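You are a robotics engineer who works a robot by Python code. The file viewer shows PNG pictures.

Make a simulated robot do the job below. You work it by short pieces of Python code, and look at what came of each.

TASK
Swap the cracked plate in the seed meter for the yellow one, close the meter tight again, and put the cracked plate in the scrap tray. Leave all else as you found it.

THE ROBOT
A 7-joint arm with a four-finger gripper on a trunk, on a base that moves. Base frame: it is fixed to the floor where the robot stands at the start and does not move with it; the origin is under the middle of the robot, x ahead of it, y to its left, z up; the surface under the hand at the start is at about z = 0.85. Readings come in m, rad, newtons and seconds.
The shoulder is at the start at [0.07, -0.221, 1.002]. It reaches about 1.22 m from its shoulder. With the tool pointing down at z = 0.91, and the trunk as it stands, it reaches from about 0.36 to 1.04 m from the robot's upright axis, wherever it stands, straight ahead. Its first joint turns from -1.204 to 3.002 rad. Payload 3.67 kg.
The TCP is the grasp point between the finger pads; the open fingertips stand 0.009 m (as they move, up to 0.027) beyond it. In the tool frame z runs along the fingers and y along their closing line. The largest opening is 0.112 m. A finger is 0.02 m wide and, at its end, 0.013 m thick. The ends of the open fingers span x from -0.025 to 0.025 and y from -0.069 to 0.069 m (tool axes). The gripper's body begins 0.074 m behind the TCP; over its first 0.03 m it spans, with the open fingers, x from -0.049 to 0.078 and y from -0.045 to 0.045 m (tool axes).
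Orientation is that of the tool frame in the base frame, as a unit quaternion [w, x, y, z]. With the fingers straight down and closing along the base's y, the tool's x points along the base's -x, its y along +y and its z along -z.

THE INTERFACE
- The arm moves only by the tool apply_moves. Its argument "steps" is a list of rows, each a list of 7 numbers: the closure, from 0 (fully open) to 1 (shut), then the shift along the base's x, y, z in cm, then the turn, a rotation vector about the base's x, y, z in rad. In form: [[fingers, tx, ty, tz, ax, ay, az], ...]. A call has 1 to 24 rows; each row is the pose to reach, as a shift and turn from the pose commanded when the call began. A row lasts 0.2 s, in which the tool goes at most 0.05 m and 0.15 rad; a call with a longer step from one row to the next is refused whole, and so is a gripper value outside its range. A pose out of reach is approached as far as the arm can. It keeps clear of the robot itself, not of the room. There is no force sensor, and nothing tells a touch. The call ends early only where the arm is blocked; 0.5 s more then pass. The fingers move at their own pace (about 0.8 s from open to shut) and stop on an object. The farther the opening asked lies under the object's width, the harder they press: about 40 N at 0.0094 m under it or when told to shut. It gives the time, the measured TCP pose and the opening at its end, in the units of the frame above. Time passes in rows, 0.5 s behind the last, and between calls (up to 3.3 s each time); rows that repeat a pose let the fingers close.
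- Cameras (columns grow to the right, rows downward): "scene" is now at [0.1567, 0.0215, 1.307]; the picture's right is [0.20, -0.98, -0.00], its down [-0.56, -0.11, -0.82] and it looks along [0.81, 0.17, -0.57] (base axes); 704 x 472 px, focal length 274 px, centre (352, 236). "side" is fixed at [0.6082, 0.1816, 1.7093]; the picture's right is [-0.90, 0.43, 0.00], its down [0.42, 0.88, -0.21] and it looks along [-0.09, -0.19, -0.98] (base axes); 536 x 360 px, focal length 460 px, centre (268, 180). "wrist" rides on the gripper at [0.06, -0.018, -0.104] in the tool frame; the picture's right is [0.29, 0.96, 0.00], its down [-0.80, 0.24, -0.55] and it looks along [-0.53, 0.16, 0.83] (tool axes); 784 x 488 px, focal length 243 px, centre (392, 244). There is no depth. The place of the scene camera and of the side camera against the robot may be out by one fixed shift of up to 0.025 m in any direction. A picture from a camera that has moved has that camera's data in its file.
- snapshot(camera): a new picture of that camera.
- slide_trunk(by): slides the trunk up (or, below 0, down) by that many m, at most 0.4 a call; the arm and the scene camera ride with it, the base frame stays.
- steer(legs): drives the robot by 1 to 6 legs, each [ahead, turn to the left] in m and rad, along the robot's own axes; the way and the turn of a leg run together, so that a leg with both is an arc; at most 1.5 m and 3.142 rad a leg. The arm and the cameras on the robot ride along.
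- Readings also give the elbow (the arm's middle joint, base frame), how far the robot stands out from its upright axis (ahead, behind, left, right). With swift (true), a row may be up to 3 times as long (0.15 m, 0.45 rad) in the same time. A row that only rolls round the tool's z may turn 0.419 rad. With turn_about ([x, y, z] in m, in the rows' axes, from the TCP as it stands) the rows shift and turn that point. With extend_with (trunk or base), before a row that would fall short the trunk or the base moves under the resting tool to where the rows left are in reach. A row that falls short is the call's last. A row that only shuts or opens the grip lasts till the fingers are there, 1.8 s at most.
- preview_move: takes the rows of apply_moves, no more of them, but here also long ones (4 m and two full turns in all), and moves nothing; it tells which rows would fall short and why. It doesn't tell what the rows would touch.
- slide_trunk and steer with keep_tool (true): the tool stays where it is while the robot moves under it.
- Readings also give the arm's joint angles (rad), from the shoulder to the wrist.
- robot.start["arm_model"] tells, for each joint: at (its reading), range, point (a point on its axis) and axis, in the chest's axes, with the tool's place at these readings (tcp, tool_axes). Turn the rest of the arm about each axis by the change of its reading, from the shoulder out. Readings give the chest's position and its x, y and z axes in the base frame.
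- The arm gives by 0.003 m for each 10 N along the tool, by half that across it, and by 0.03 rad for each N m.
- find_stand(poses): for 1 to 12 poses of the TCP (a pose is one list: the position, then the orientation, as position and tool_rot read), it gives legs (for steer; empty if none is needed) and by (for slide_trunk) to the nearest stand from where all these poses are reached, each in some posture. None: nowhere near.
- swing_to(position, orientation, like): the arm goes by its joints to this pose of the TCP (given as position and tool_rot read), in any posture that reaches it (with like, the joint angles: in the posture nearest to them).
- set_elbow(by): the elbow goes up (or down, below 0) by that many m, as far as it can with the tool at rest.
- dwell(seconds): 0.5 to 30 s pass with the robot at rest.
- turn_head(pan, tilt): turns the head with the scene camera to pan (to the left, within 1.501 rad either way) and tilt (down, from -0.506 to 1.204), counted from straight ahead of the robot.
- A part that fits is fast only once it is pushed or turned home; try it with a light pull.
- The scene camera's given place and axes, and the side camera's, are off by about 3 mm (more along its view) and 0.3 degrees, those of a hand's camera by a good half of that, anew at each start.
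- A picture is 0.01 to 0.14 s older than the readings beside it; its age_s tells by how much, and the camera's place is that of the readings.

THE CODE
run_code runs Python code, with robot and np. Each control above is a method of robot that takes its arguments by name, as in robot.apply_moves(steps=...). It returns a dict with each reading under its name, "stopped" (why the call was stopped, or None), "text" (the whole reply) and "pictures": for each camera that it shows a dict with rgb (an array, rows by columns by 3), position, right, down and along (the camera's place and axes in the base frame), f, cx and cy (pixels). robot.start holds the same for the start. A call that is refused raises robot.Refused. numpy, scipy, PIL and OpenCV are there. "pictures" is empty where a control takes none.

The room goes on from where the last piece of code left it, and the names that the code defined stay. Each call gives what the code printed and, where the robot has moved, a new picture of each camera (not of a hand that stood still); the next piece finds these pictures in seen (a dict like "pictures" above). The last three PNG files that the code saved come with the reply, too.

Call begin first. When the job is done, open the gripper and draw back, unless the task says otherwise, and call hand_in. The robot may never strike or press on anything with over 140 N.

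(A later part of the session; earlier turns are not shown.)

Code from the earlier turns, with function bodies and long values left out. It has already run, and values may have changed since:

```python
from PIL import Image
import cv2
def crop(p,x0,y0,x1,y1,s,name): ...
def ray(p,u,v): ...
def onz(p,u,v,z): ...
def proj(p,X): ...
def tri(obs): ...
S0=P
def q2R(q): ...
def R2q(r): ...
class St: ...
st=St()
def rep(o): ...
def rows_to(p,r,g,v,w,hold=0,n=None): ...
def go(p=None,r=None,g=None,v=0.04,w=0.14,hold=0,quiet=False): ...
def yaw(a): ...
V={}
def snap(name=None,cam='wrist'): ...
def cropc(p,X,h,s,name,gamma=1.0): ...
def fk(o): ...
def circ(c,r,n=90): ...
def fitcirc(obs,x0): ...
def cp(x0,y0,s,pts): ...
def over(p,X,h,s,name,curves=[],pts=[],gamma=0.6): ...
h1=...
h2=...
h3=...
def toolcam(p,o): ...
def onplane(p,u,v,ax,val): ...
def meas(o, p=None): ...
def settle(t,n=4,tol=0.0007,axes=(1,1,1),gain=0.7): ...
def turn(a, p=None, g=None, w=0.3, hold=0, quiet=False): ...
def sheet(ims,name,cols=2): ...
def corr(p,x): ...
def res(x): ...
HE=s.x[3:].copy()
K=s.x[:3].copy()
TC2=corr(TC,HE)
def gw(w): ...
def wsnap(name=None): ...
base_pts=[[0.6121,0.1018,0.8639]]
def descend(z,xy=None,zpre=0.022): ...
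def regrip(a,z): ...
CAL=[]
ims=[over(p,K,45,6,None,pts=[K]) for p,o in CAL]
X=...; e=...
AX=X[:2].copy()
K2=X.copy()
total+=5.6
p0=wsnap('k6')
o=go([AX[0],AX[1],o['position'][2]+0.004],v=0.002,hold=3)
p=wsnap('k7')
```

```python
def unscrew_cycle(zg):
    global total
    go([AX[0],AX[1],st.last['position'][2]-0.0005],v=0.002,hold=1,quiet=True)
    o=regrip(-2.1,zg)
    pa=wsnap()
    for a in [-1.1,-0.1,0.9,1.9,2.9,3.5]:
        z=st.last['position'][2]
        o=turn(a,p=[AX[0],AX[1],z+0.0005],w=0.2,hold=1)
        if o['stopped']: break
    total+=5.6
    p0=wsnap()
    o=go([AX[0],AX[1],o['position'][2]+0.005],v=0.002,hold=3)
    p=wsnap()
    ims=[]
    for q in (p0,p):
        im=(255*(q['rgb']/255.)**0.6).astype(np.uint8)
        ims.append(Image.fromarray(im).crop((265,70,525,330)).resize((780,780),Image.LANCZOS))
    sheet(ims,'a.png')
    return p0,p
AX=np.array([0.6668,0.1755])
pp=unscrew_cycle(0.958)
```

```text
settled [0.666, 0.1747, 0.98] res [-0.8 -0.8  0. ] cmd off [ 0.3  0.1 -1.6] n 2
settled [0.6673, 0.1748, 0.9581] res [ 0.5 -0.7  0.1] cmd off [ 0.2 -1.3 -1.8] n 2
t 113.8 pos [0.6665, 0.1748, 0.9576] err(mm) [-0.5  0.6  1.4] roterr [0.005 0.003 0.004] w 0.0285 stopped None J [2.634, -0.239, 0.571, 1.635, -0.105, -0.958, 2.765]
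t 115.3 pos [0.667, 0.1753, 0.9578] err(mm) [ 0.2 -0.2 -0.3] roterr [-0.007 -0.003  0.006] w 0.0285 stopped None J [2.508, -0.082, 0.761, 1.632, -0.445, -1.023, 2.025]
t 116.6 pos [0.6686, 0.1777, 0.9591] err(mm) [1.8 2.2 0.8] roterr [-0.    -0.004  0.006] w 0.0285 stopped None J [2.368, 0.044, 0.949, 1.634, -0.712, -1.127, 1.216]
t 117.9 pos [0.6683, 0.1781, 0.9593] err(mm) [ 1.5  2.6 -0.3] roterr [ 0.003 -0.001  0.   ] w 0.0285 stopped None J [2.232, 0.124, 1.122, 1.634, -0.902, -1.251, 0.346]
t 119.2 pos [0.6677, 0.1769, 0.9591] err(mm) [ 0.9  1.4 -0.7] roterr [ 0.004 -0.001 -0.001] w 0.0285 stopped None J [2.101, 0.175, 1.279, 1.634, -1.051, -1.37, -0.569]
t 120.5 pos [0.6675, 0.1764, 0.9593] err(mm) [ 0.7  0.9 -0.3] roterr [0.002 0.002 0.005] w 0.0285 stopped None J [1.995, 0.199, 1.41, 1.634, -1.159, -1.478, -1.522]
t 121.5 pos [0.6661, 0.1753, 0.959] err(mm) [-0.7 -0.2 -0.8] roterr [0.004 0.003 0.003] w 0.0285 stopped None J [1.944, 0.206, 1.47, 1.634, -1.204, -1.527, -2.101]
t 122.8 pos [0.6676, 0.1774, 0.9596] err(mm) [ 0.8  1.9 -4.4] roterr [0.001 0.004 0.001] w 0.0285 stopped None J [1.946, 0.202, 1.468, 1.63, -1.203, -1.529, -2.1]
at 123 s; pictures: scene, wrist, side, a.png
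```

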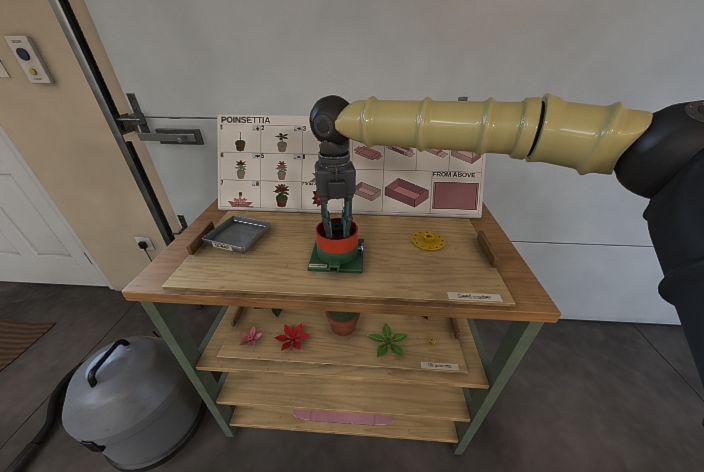

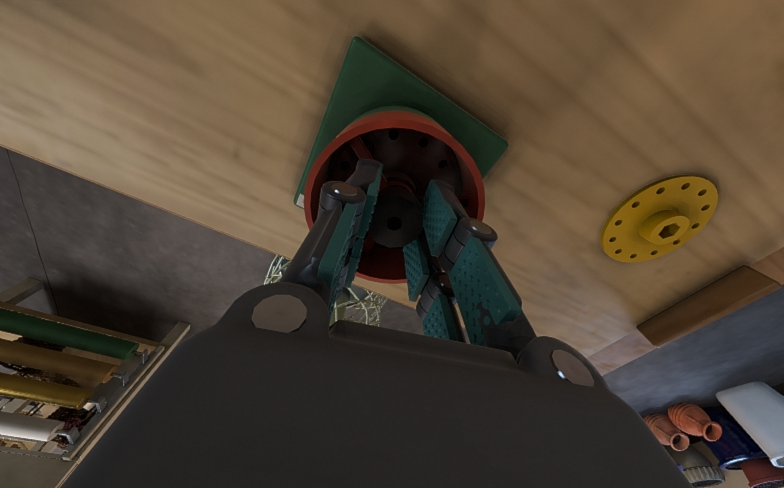

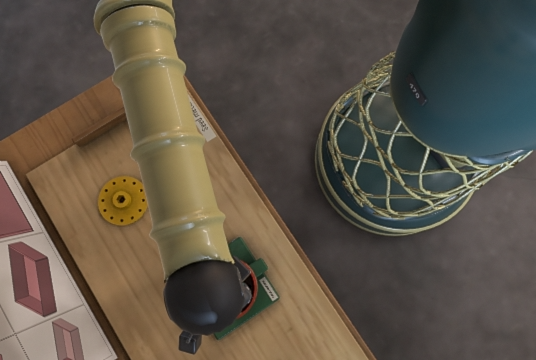

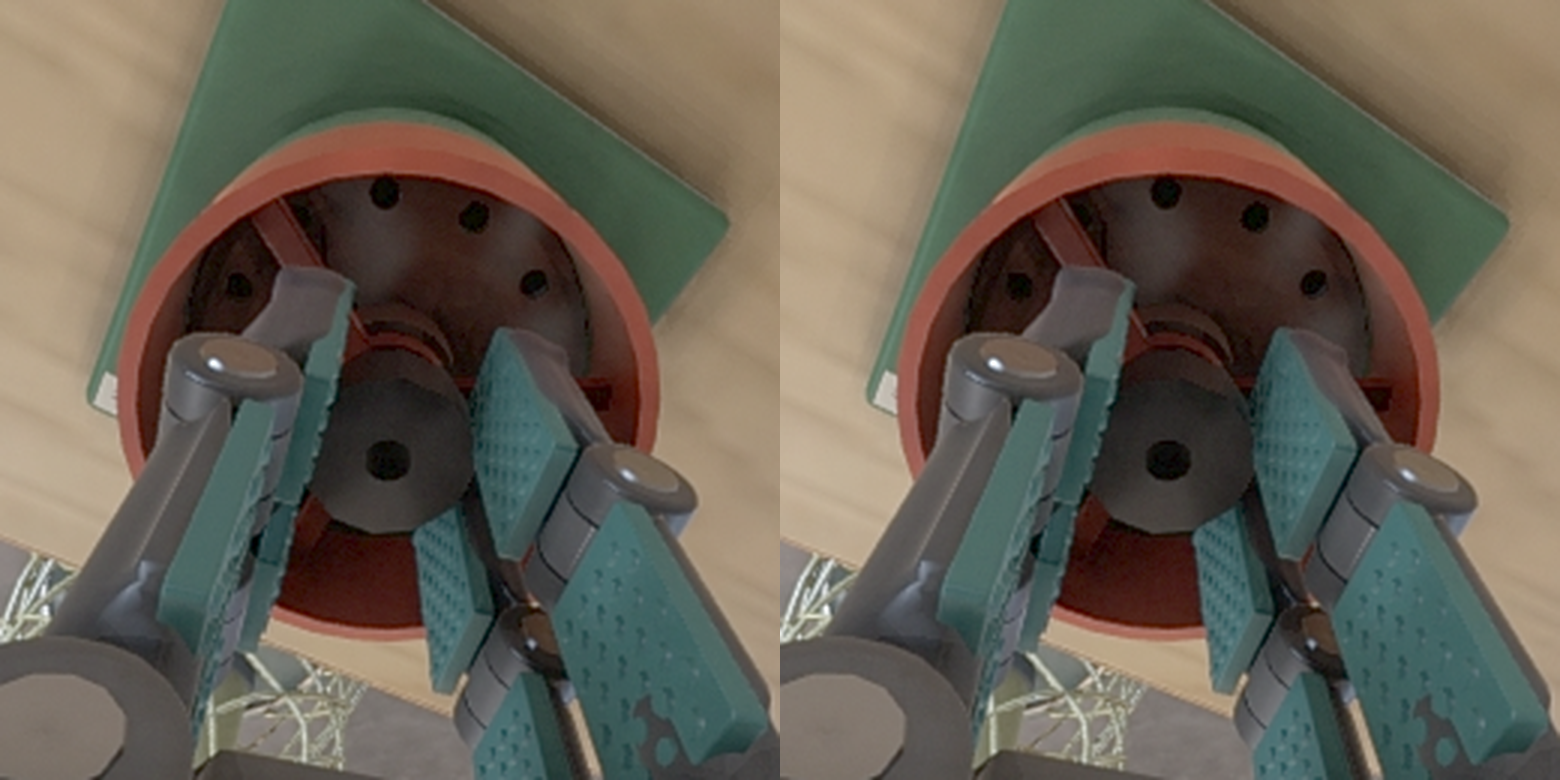

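```python
AX=np.array([0.6670,0.1765])
pp=unscrew_cycle(0.959)
```

```text
settled [0.6657, 0.1768, 0.9806] res [-1.3  0.3 -0.4] cmd off [-0.9  0.1 -0.8] n 2
settled [0.6663, 0.1763, 0.9592] res [-0.7 -0.2  0.2] cmd off [ 0.9 -1.  -1.1] n 2
t 136.4 pos [0.6684, 0.1769, 0.96] err(mm) [0.5 1.4 2.1] roterr [-0.001  0.002  0.004] w 0.0284 stopped None J [2.63, -0.236, 0.578, 1.627, -0.117, -0.97, 2.775]
t 137.8 pos [0.6688, 0.1771, 0.9602] err(mm) [ 1.8  0.6 -0.3] roterr [-0.001 -0.002 -0.001] w 0.0284 stopped None J [2.508, -0.08, 0.761, 1.628, -0.44, -1.025, 2.026]
t 139.2 pos [0.6681, 0.1771, 0.959] err(mm) [ 1.1  0.6 -1.7] roterr [-0.    -0.006  0.006] w 0.0284 stopped None J [2.365, 0.044, 0.955, 1.63, -0.717, -1.134, 1.22]
t 140.8 pos [0.6671, 0.1775, 0.9611] err(mm) [0.1 1.  1.6] roterr [-0.    -0.004  0.005] w 0.0284 stopped None J [2.227, 0.126, 1.133, 1.63, -0.911, -1.262, 0.346]
t 142.2 pos [0.6666, 0.1766, 0.9634] err(mm) [-0.4  0.1  1.8] roterr [0.001 0.004 0.002] w 0.0284 stopped None J [2.105, 0.171, 1.285, 1.625, -1.042, -1.384, -0.578]
t 143.5 pos [0.6666, 0.1768, 0.9663] err(mm) [-0.4  0.3  2.4] roterr [0.    0.002 0.001] w 0.0284 stopped None J [2.002, 0.195, 1.414, 1.625, -1.148, -1.487, -1.525]
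t 144.7 pos [0.6667, 0.1766, 0.9684] err(mm) [-0.3  0.1  1.6] roterr [-0.     0.002  0.003] w 0.0284 stopped None J [1.955, 0.202, 1.475, 1.623, -1.196, -1.539, -2.107]
t 146.1 pos [0.6658, 0.1776, 0.974] err(mm) [-1.2  1.1  0.6] roterr [-0.     0.002  0.001] w 0.0284 stopped None J [1.953, 0.202, 1.489, 1.62, -1.196, -1.552, -2.103]
at 146 s; pictures: scene, wrist, side, a.png
```

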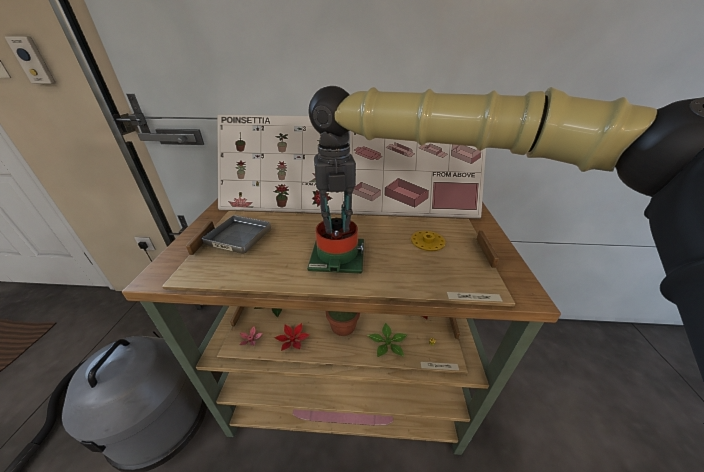

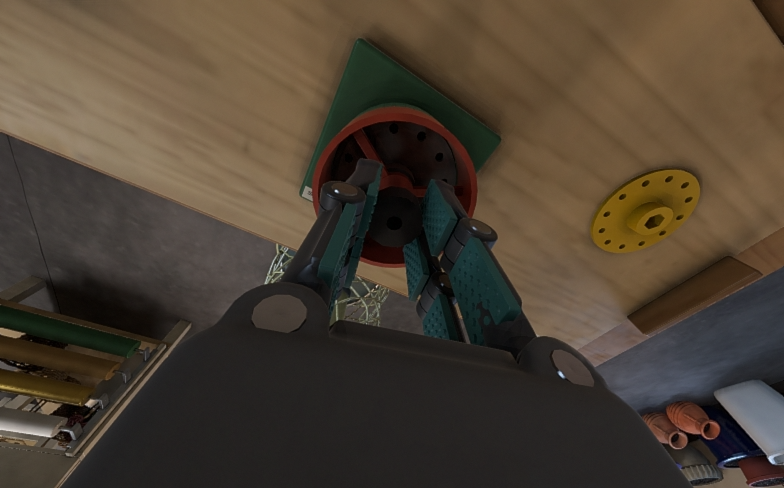

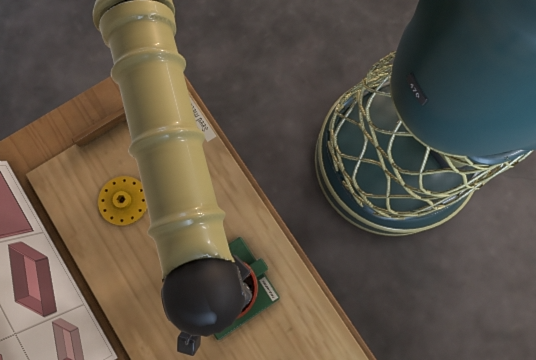

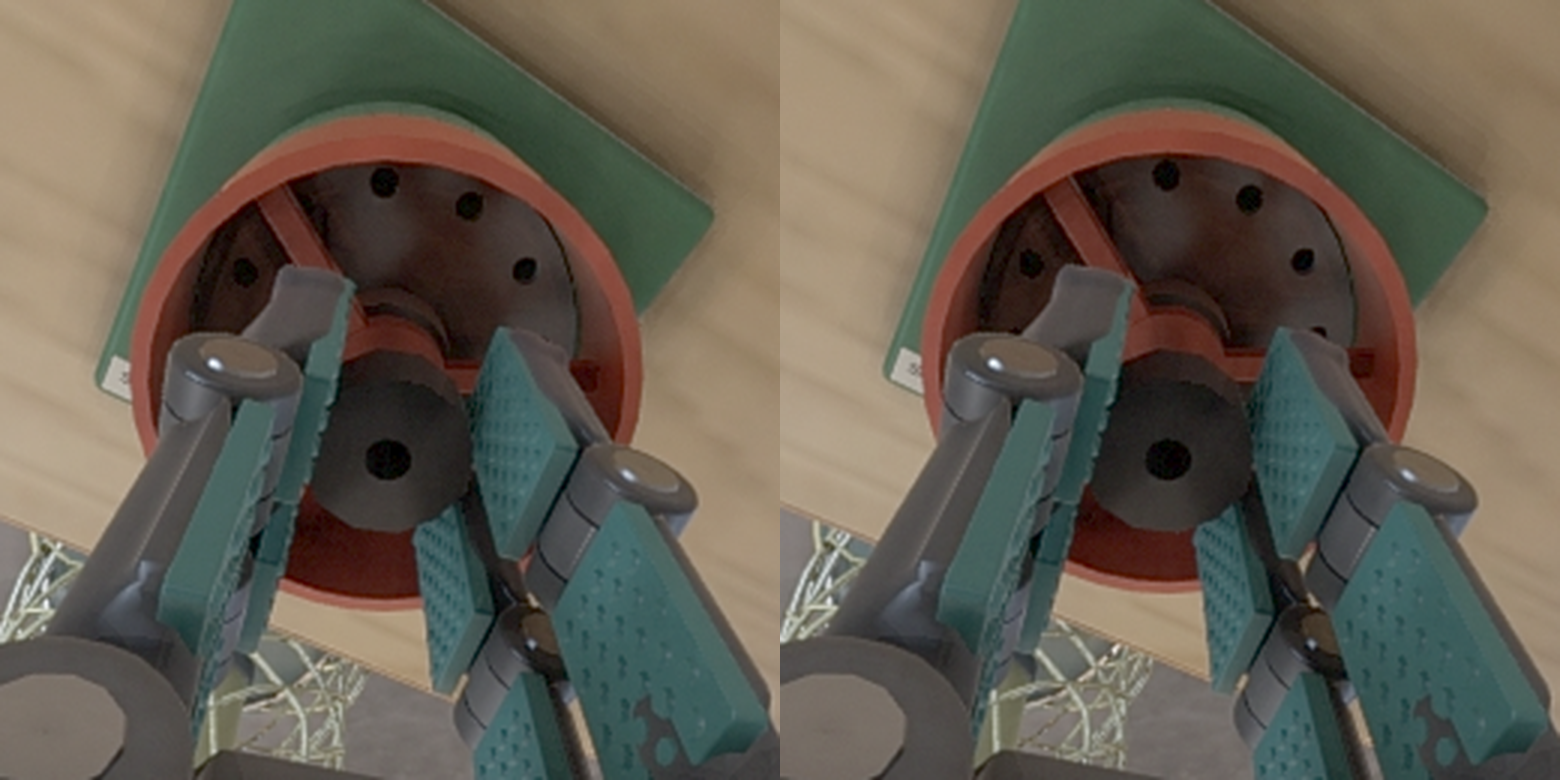

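```python
go(st.p+[0,0,0.05],v=0.01)
turn(0,w=0.3,hold=1)
p=wsnap('kn_up'); ps=snap('s_kn','scene')
o=go([0.64,0.03,1.0],hold=2)
p2=wsnap('kn_up2')
u,v=proj(ps,[0.667,0.176,0.98]);crop(ps,int(u-45),int(v-45),int(u+45),int(v+55),9,'a.png')
over(p2,[0.66,0.1,0.9],150,3,'b.png');
```

```text
t 147.5 pos [0.6658, 0.178, 1.0242] err(mm) [-1.2  1.5  0.8] roterr [-0.001  0.004  0.001] w 0.0284 stopped None J [2.0, 0.195, 1.517, 1.576, -1.147, -1.602, -2.124]
t 151.0 pos [0.6681, 0.177, 1.0247] err(mm) [1.1 0.5 1.3] roterr [0. 0. 0.] w 0.0284 stopped None J [2.431, 0.047, 0.967, 1.573, -0.634, -1.222, 1.065]
t 152.5 pos [0.6375, 0.0269, 0.9993] err(mm) [-2.5 -3.1 -0.7] roterr [0.    0.    0.002] w 0.0284 stopped None J [2.505, 0.298, 0.876, 1.861, -0.731, -1.148, 1.042]
b.png origin 310 68 scale 3
at 153 s; pictures: scene, wrist, side, a.png, b.png
```

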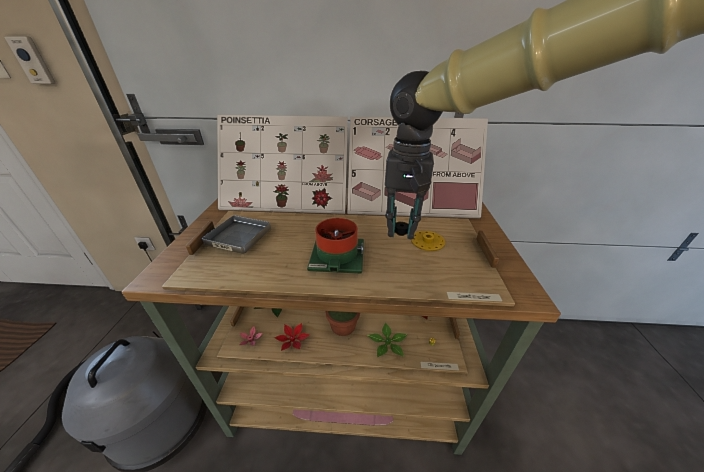

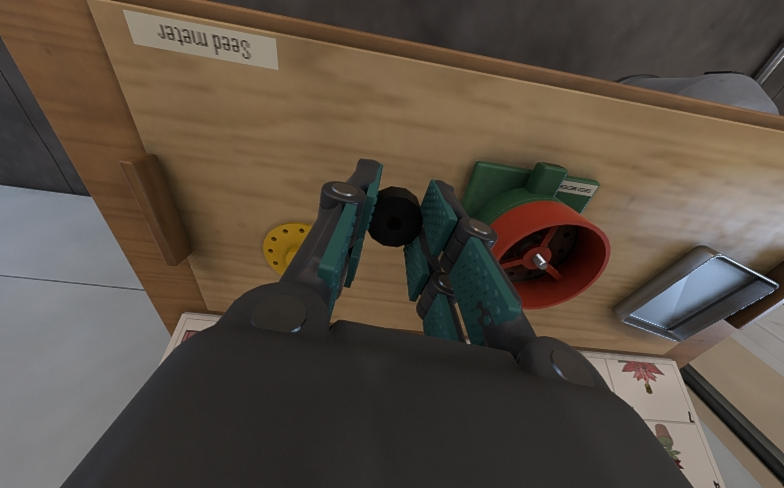

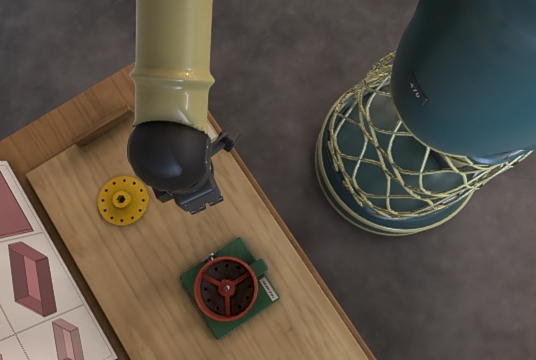

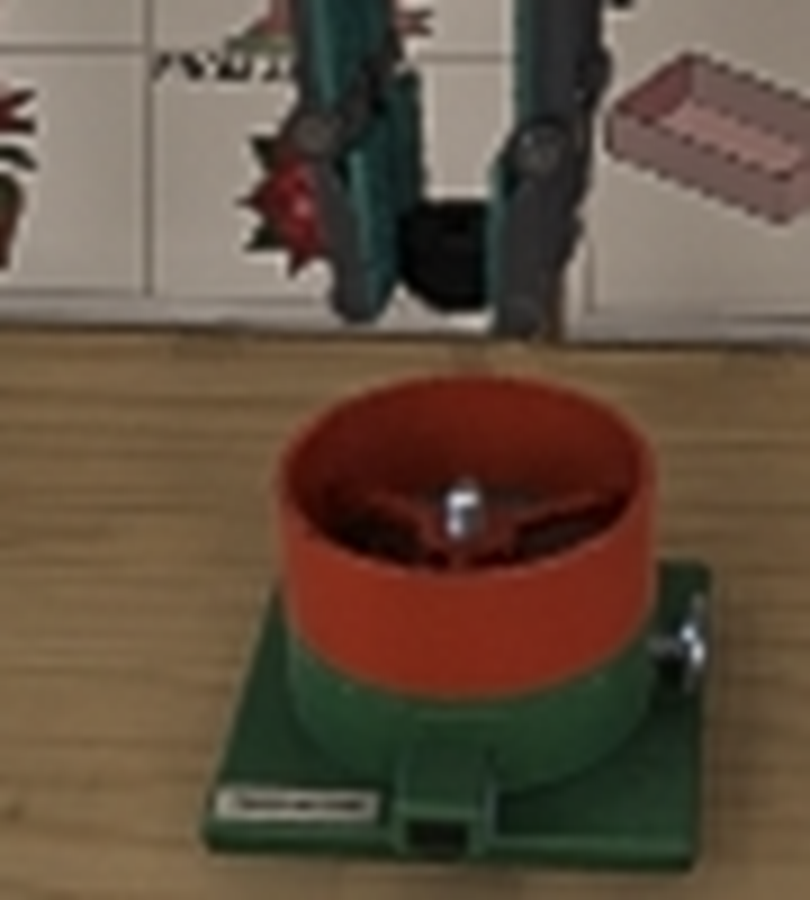

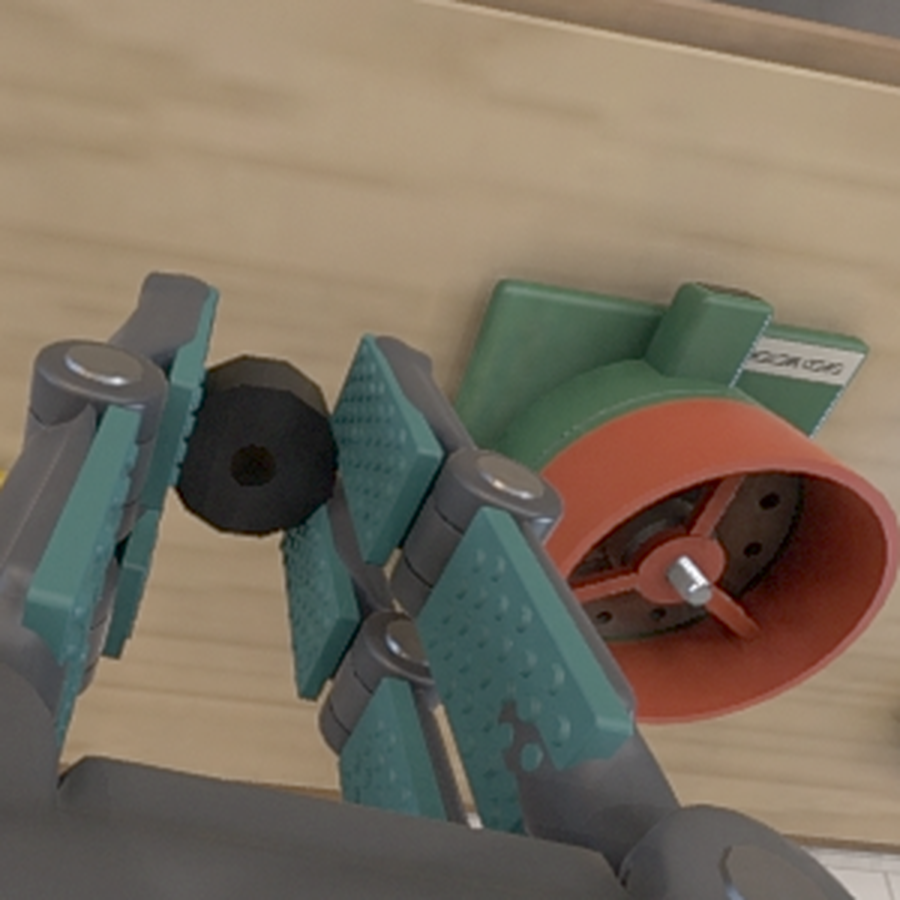

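```python
print('knob top in tool',onplane(TC2,310+253/3,68+465/3,0,0.0))
print('knob bottom near edge',onplane(TC2,310+262/3,68+355/3,0,0.0155))
# board plane through features of the wood, from wrist views
sift=cv2.SIFT_create(contrastThreshold=0.005)
def feats(p):
    g=cv2.cvtColor(p['rgb'].astype(np.uint8),cv2.COLOR_RGB2GRAY); return sift.detectAndCompute(g,None)
lab=[(V['kn_up2'],278,69),(corr(V['w2'],HE),188,52),(corr(V['w4'],HE),129,62),(corr(S0['wrist'],HE),490,154)]
print(tri(lab))
lab=[(V['kn_up2'],135,44),(corr(V['w2'],HE),82,34),(corr(S0['wrist'],HE),402,141)]
print(tri(lab))
def zscan(pa,pb,c,h=0.03):
    xs=np.linspace(-h,h,60); Gx,Gy=np.meshgrid(xs+c[0],xs+c[1]); best=[]
    for z in np.arange(0.845,0.87,0.0005):
        P3=np.stack([Gx,Gy,np.full_like(Gx,z)],-1); I=[]
        for p in(pa,pb):
            uv=proj(p,P3).astype(np.float32); g=cv2.cvtColor(p['rgb'].astype(np.uint8),cv2.COLOR_RGB2GRAY).astype(np.float32)
            i=cv2.remap(g,uv[...,0]-.5,uv[...,1]-.5,cv2.INTER_LINEAR); i=cv2.GaussianBlur(i,(0,0),1)-cv2.GaussianBlur(i,(0,0),8); I.append((i-i.mean())/i.std())
        best.append(((I[0]*I[1]).mean(),z))
    return max(best)
print(zscan(corr(V['y1'],HE),corr(V['y2'],HE),[0.70,-0.04],0.02),zscan(corr(V['y1'],HE),corr(V['y3'],HE),[0.70,-0.04],0.02),zscan(corr(V['w3'],HE),corr(V['w4'],HE),[0.62,0.03],0.03))
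X=np.array([tri([(corr(V['y1'],HE),*a),(corr(V['y2'],HE),*b),(corr(V['y3'],HE),*c)])[0] for a,b,c in zip(h1,h2,h3)]);print(X.mean(0))
```

```text
knob top in tool [ 0.     -0.0005  0.0124]
knob bottom near edge [ 0.0155 -0.0033  0.0262]
(array([ 0.5945, -0.0838,  0.8596]), [array([2.2, 2.2]), array([-1.5, -0.7]), array([-0.5, -0.9]), array([-0.2, -0.3])])
(array([ 0.6107, -0.1927,  0.8582]), [array([3.3, 3. ]), array([-2.4, -0.9]), array([ 0.2, -1. ])])
(np.float32(0.002546658), np.float64(0.862499999999998)) (np.float32(0.9820782), np.float64(0.8559999999999988)) (np.float32(0.19822955), np.float64(0.8554999999999988))
[ 0.7791 -0.0473  0.8628]
at 153 s; pictures: none, as the robot has not moved
```

```python
KP=np.array([0.66,0.0])
go([KP[0],KP[1],0.92],v=0.025,hold=1)
go([KP[0],KP[1],0.896],v=0.008,hold=1); settle([KP[0],KP[1],0.895],n=3,tol=0.001)
for i in range(5):
    o=go(st.p+[0,0,-0.003],v=0.003,hold=1)
    if o['position'][2]-st.p[2]>0.004: break
p=wsnap('kn_dn'); over(p,[KP[0],KP[1],0.87],100,4,'a.png');
```

```text
t 153.9 pos [0.6583, 0.0011, 0.9219] err(mm) [-1.7  1.1  1.9] roterr [0.    0.    0.002] w 0.0284 stopped None J [2.426, 0.305, 0.798, 1.894, -0.819, -1.037, 1.038]
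t 155.1 pos [0.6597, -0.0008, 0.8961] err(mm) [-0.3 -0.8  0.1] roterr [0.    0.    0.002] w 0.0284 stopped None J [2.402, 0.297, 0.78, 1.904, -0.843, -1.002, 1.051]
settled [0.6597, -0.0007, 0.8958] res [-0.3 -0.7  0.8] cmd off [0.2 0.6 0.2] n 1
t 156.3 pos [0.6596, 0.0003, 0.8938] err(mm) [-0.6 -0.3  1.6] roterr [0.    0.    0.002] w 0.0284 stopped None J [2.4, 0.295, 0.778, 1.904, -0.845, -0.997, 1.052]
t 156.8 pos [0.6608, -0.0, 0.8908] err(mm) [ 0.6 -0.6  1.6] roterr [0.    0.    0.002] w 0.0284 stopped None J [2.396, 0.293, 0.777, 1.906, -0.846, -0.991, 1.052]
t 157.3 pos [0.6607, -0.0, 0.8908] err(mm) [ 0.5 -0.6  4.6] roterr [ 0.    -0.004  0.002] w 0.0284 stopped None J [2.398, 0.29, 0.775, 1.906, -0.846, -0.99, 1.054]
a.png origin 294 115 scale 4
at 157 s; pictures: scene, wrist, side, a.png
```

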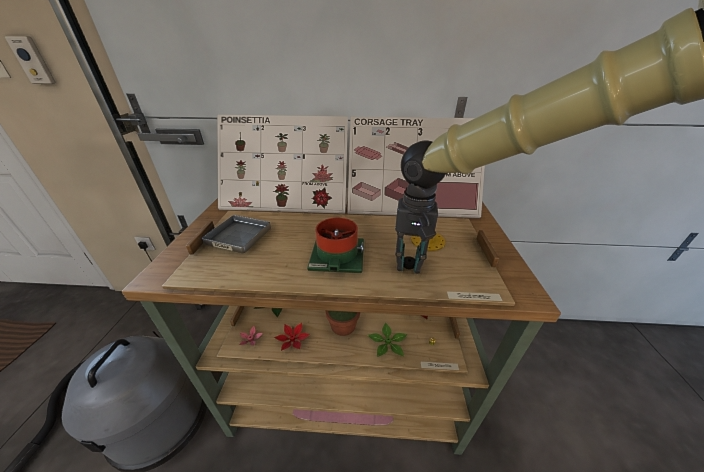

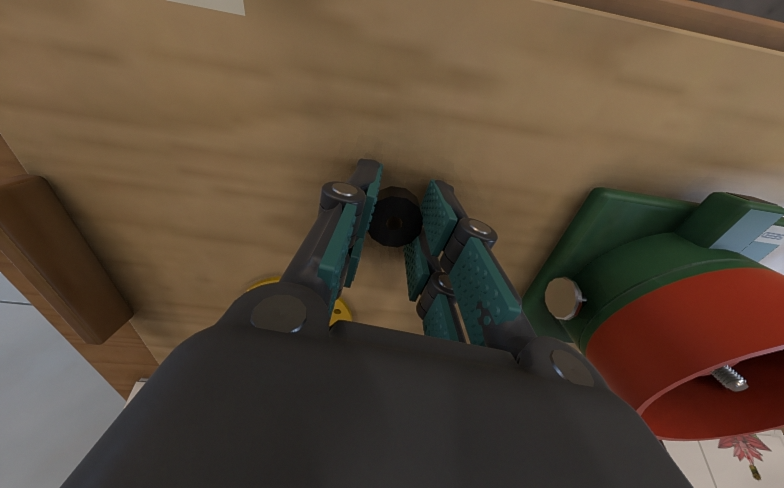

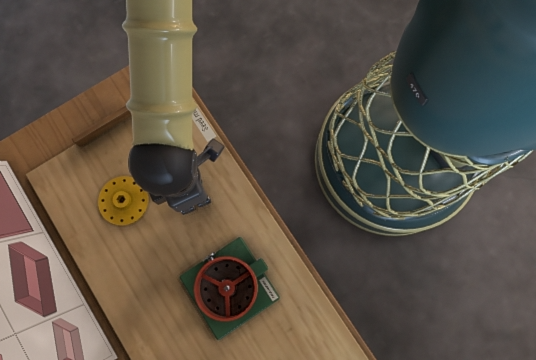

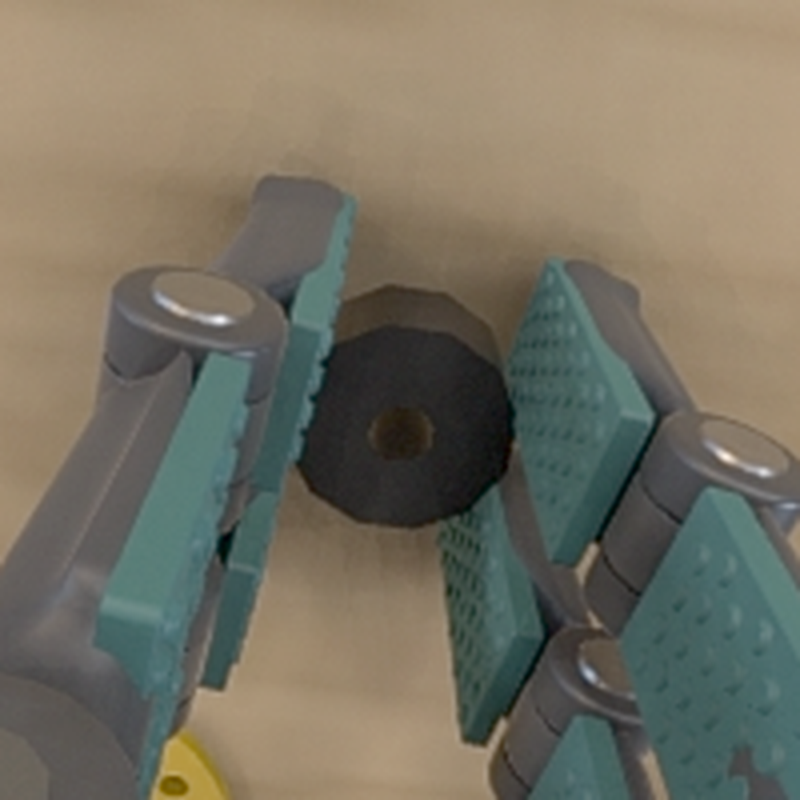

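```python
for i in range(3):
    o=go(st.p+[0,0,-0.002],v=0.003,hold=2)
    if o['position'][2]-st.p[2]>0.007: break
p=wsnap('kn_dn'); over(p,[KP[0],KP[1],0.87],100,4,'a.png');
```

```text
t 158.0 pos [0.6607, 0.0001, 0.8907] err(mm) [ 0.5 -0.5  6.5] roterr [ 0.    -0.004  0.002] w 0.0284 stopped None J [2.398, 0.29, 0.773, 1.906, -0.846, -0.988, 1.054]
t 158.7 pos [0.6608, 0.0001, 0.8907] err(mm) [ 0.6 -0.5  8.5] roterr [ 0.    -0.002  0.002] w 0.0284 stopped None J [2.396, 0.29, 0.773, 1.902, -0.845, -0.99, 1.052]
a.png origin 294 115 scale 4
at 159 s; pictures: scene, wrist, side, a.png
```

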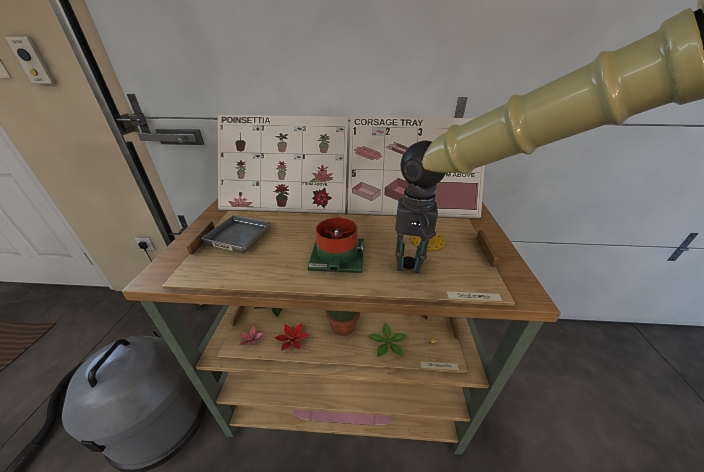

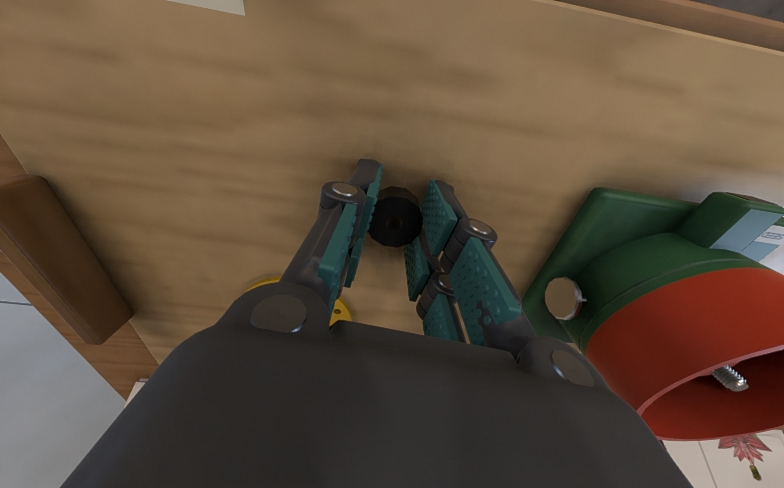

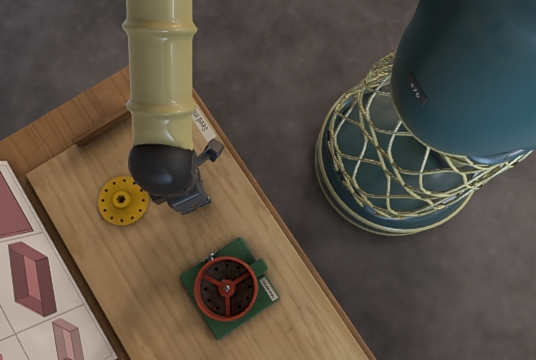

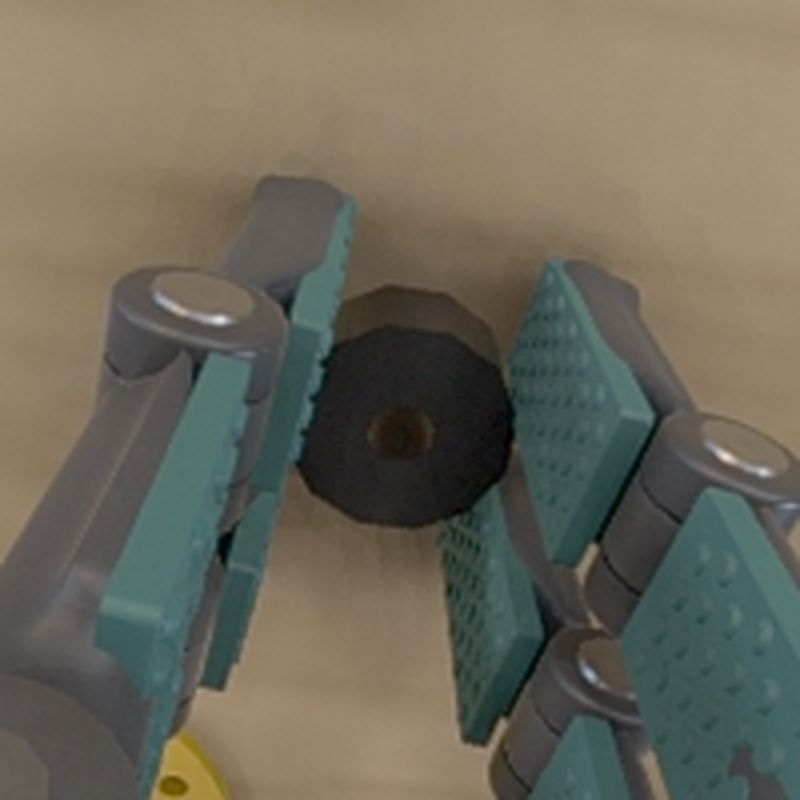

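```python
go([st.p[0],st.p[1],0.890],v=0.004,hold=1)
go(g=gw(0.05),hold=3)
go(st.p+[0,0,0.05],v=0.015,hold=1); p=wsnap('kn_left')
go([0.66,0.0,1.02],g=0,v=0.03)
go([0.69,0.176,1.01],hold=3); pa=wsnap('h1')
go([0.62,0.176,1.0],hold=3); pb=wsnap('h2')
C=np.array([0.667,0.177,0.925])
over(V['kn_left'],[0.66,0,0.877],60,6,'a.png',pts=[[0.6607,0,0.878]])
over(pa,C,120,4,'b.png');over(pb,C,120,4,'c.png');
```

```text
t 159.6 pos [0.6609, 0.0011, 0.8927] err(mm) [0.7 0.5 2.7] roterr [0.    0.002 0.004] w 0.0284 stopped None J [2.398, 0.288, 0.775, 1.901, -0.84, -0.991, 1.049]
t 160.8 pos [0.661, 0.0007, 0.8926] err(mm) [0.8 0.1 2.6] roterr [0.    0.002 0.002] w 0.0497 stopped None J [2.398, 0.288, 0.775, 1.901, -0.84, -0.991, 1.049]
t 162.3 pos [0.6608, 0.0011, 0.94] err(mm) [ 0.6  0.5 -0. ] roterr [0.    0.002 0.002] w 0.0497 stopped None J [2.442, 0.309, 0.808, 1.874, -0.796, -1.066, 1.021]
t 163.3 pos [0.6596, -0.0001, 1.0207] err(mm) [-0.4 -0.1  0.7] roterr [0.002 0.    0.002] w 0.1119 stopped None J [2.515, 0.333, 0.857, 1.819, -0.724, -1.194, 0.977]
t 165.3 pos [0.6892, 0.1775, 1.0127] err(mm) [-0.8  1.5  2.7] roterr [0.002 0.    0.002] w 0.1119 stopped None J [2.396, 0.038, 0.956, 1.531, -0.651, -1.223, 1.045]
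t 166.4 pos [0.6218, 0.178, 1.0038] err(mm) [1.8 2.  3.8] roterr [0.002 0.    0.002] w 0.1119 stopped None J [2.468, 0.059, 0.974, 1.702, -0.639, -1.143, 1.134]
a.png origin 331 128 scale 6
b.png origin 280 30 scale 4
c.png origin 258 111 scale 4
at 166 s; pictures: scene, wrist, side, a.png, b.png, c.png
```

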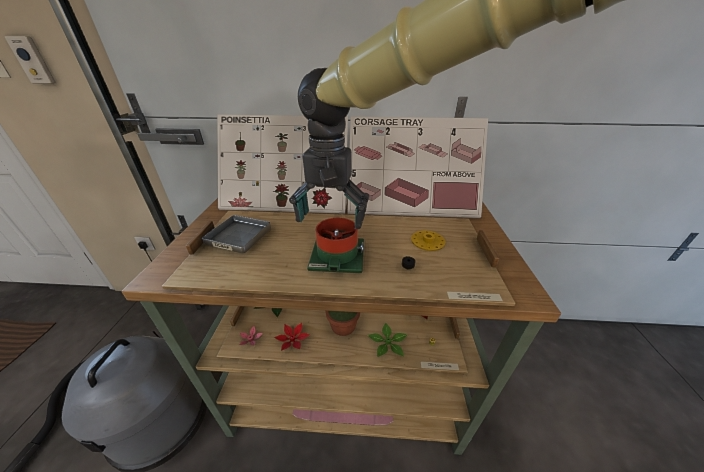

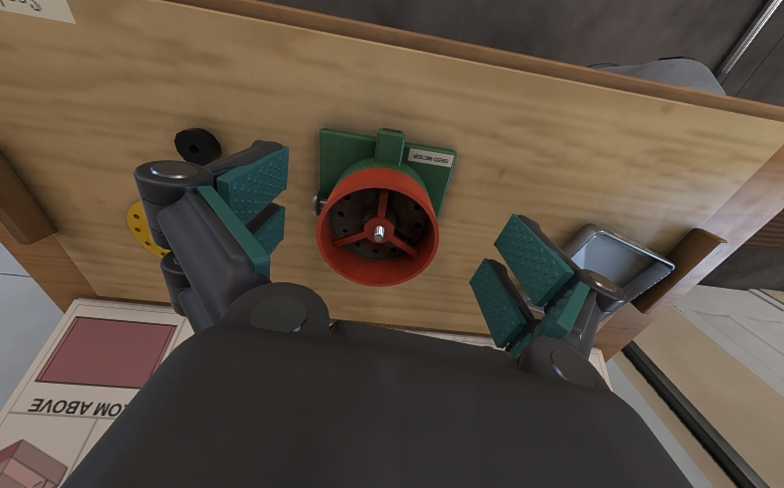

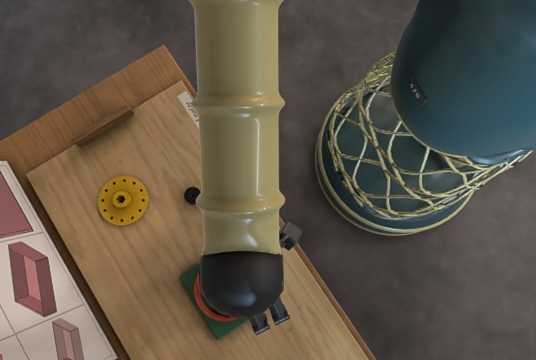

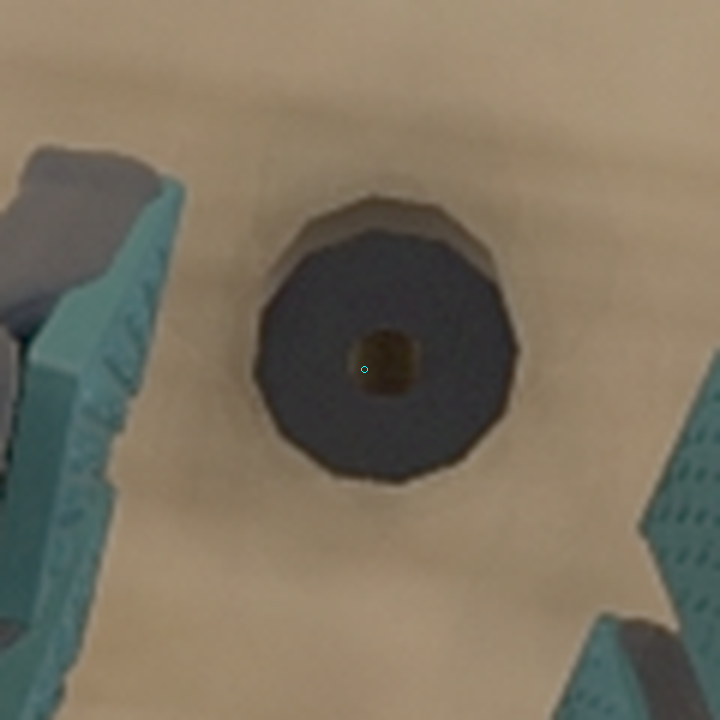

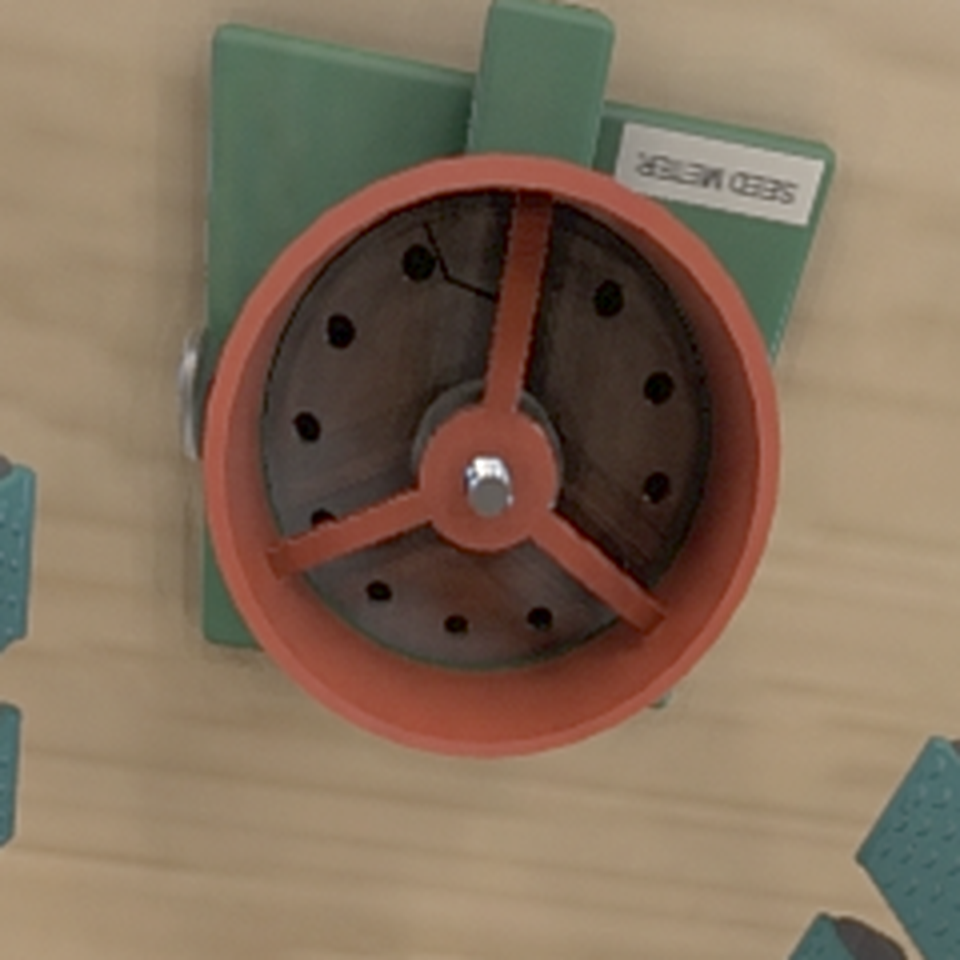

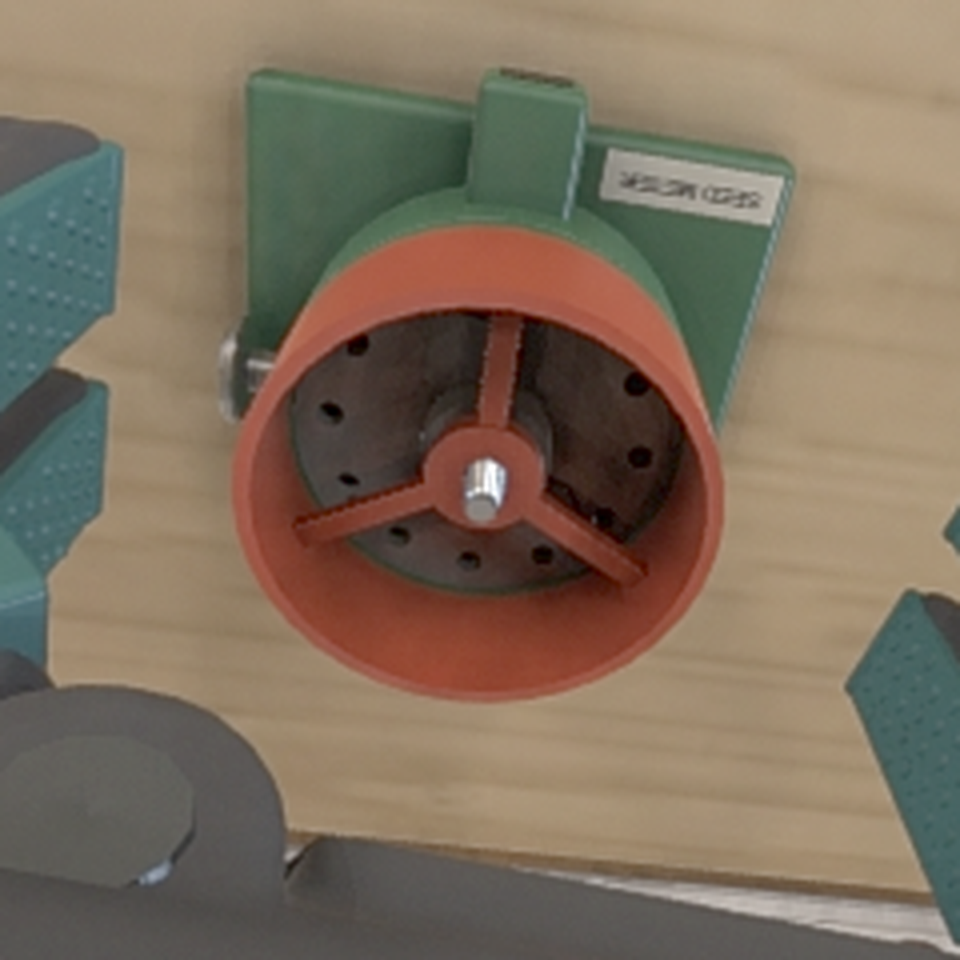

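```python
X,e=tri([(V['h1'],280+488/4,30+495/4),(V['h2'],258+481/4,111+506/4),(V['kn_up2'],310+698/3,68+595/3)]);print('stud top',X,e)
print('hub',tri([(V['h1'],280+488/4,30+478/4),(V['h2'],258+484/4,111+477/4),(V['kn_up2'],310+682/3,68+570/3)]))
rim=[(V['h1'],cp(280,30,4,[(203,460),(780,460),(490,758),(495,153)])),(V['h2'],cp(258,111,4,[(232,490),(725,495),(480,703),(490,290)]))]
print(fitcirc(rim,[0.666,0.174,0.945,0.05]))
print(onz(V['kn_left'],331+386/6,128+360/6,0.878))
STUD=X.copy()
AX=X[:2].copy()
go([AX[0],AX[1],0.985],hold=1)
descend(0.936,zpre=0.026)
p=wsnap('h3'); over(p,[AX[0],AX[1],0.94],170,3,'a.png',curves=[circ([AX[0],AX[1],0.942],0.05)]);
```

```text
stud top [0.6682 0.1776 0.9337] [array([-0.9,  1. ]), array([0.1, 0.4]), array([ 0.8, -1. ])]
hub (array([0.6675, 0.1777, 0.9226]), [array([-0.9,  0.8]), array([0.3, 0.2]), array([ 0.6, -0.7])])
(array([0.6669, 0.1777, 0.9424, 0.0493]), array([-0.2,  0.4,  0.3,  0.1,  0.3, -0.3, -0.3, -0.2]))
[0.6588 0.0021 0.878 ]
t 167.4 pos [0.6688, 0.1786, 0.9886] err(mm) [0.6 1.  3.6] roterr [0.002 0.002 0.002] w 0.1119 stopped None J [2.402, 0.035, 0.944, 1.6, -0.656, -1.164, 1.079]
settled [0.6691, 0.178, 0.963] res [0.9 0.4 1. ] cmd off [0. 0. 0.] n 0
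settled [0.6678, 0.1784, 0.9367] res [-0.4  0.8  0.7] cmd off [-0.7  0.8 -2.4] n 1
a.png origin 223 67 scale 3
at 171 s; pictures: scene, wrist, side, a.png
```

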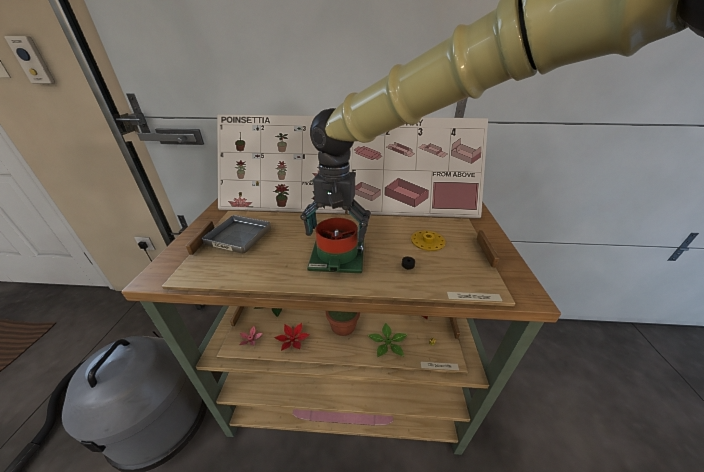

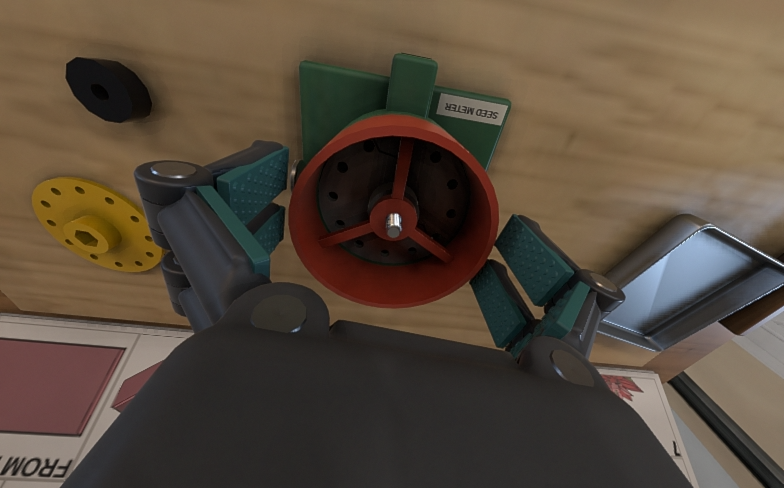

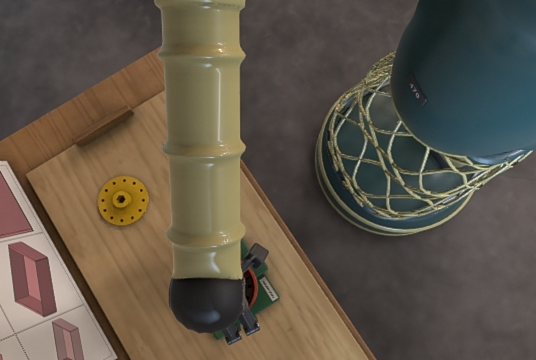

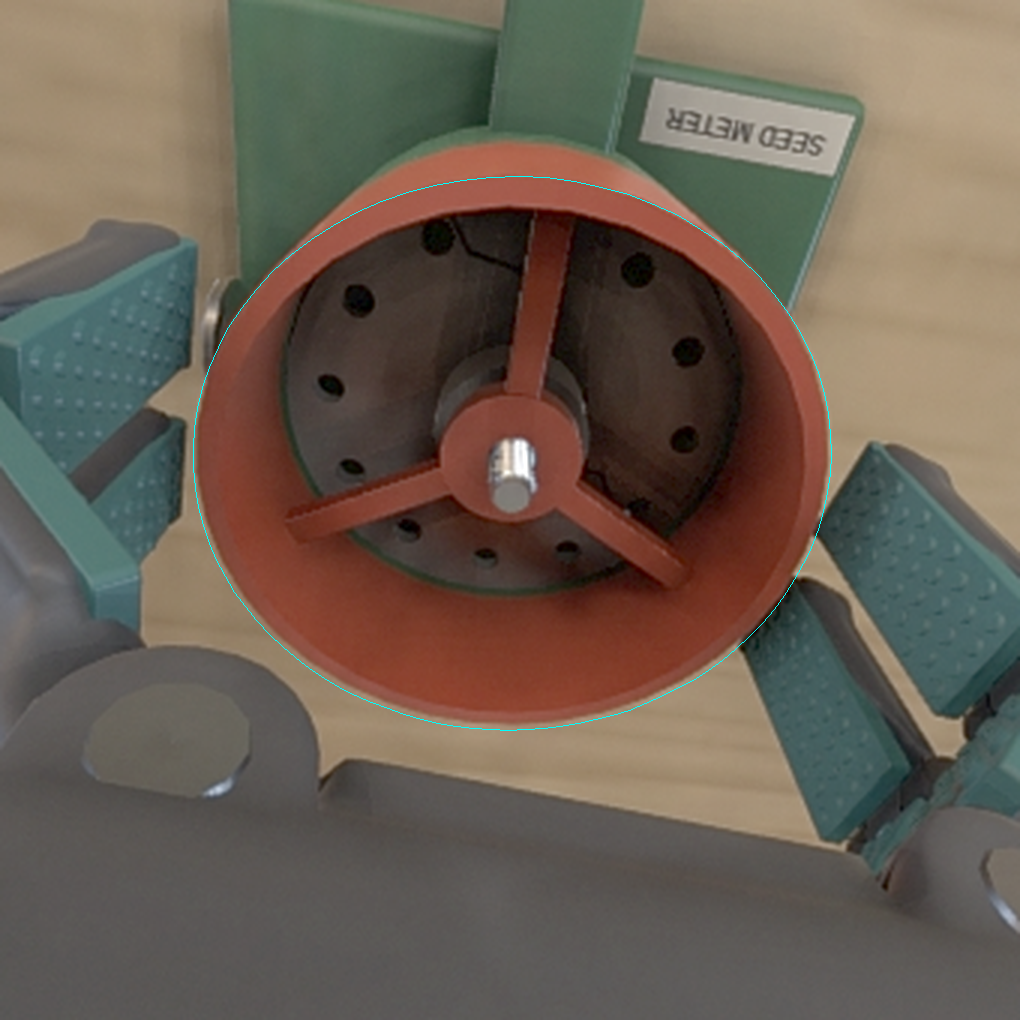

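```python
o=go(g=gw(0.090),hold=4)
HOP_GRIP=dict(p=np.array(o['position']),cmd=st.p.copy())
pa=wsnap('h4')
for i in range(3):
    o=go(st.p+[0,0,0.004],v=0.002,hold=1)
pb=wsnap('h5')
def raw(q,box=(225,30,565,330),s=2.4,gamma=0.6):
    im=(255*(q['rgb']/255.)**gamma).astype(np.uint8)
    return Image.fromarray(im).crop(box).resize((int((box[2]-box[0])*s),int((box[3]-box[1])*s)),Image.LANCZOS)
sheet([raw(pa),raw(pb)],'a.png')
ps=snap(None,'scene'); crop(ps,290,190,390,290,8,'b.png')
```

```text
t 172.0 pos [0.6679, 0.1773, 0.9365] err(mm) [ 0.4 -1.1  2.9] roterr [0.    0.002 0.002] w 0.0989 stopped None J [2.36, 0.023, 0.92, 1.641, -0.702, -1.089, 1.112]
t 172.7 pos [0.6681, 0.1783, 0.9387] err(mm) [ 0.6 -0.1  1.1] roterr [0.    0.    0.002] w 0.0989 stopped None J [2.363, 0.024, 0.92, 1.642, -0.698, -1.091, 1.112]
t 173.5 pos [0.6682, 0.1781, 0.9425] err(mm) [ 0.7 -0.3  0.9] roterr [0.002 0.    0.002] w 0.0989 stopped None J [2.367, 0.026, 0.922, 1.642, -0.696, -1.093, 1.11]
t 174.2 pos [0.6684, 0.1784, 0.9462] err(mm) [0.9 0.  0.6] roterr [0.    0.002 0.002] w 0.0989 stopped None J [2.37, 0.026, 0.925, 1.637, -0.691, -1.101, 1.107]
at 174 s; pictures: scene, wrist, side, a.png, b.png
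```

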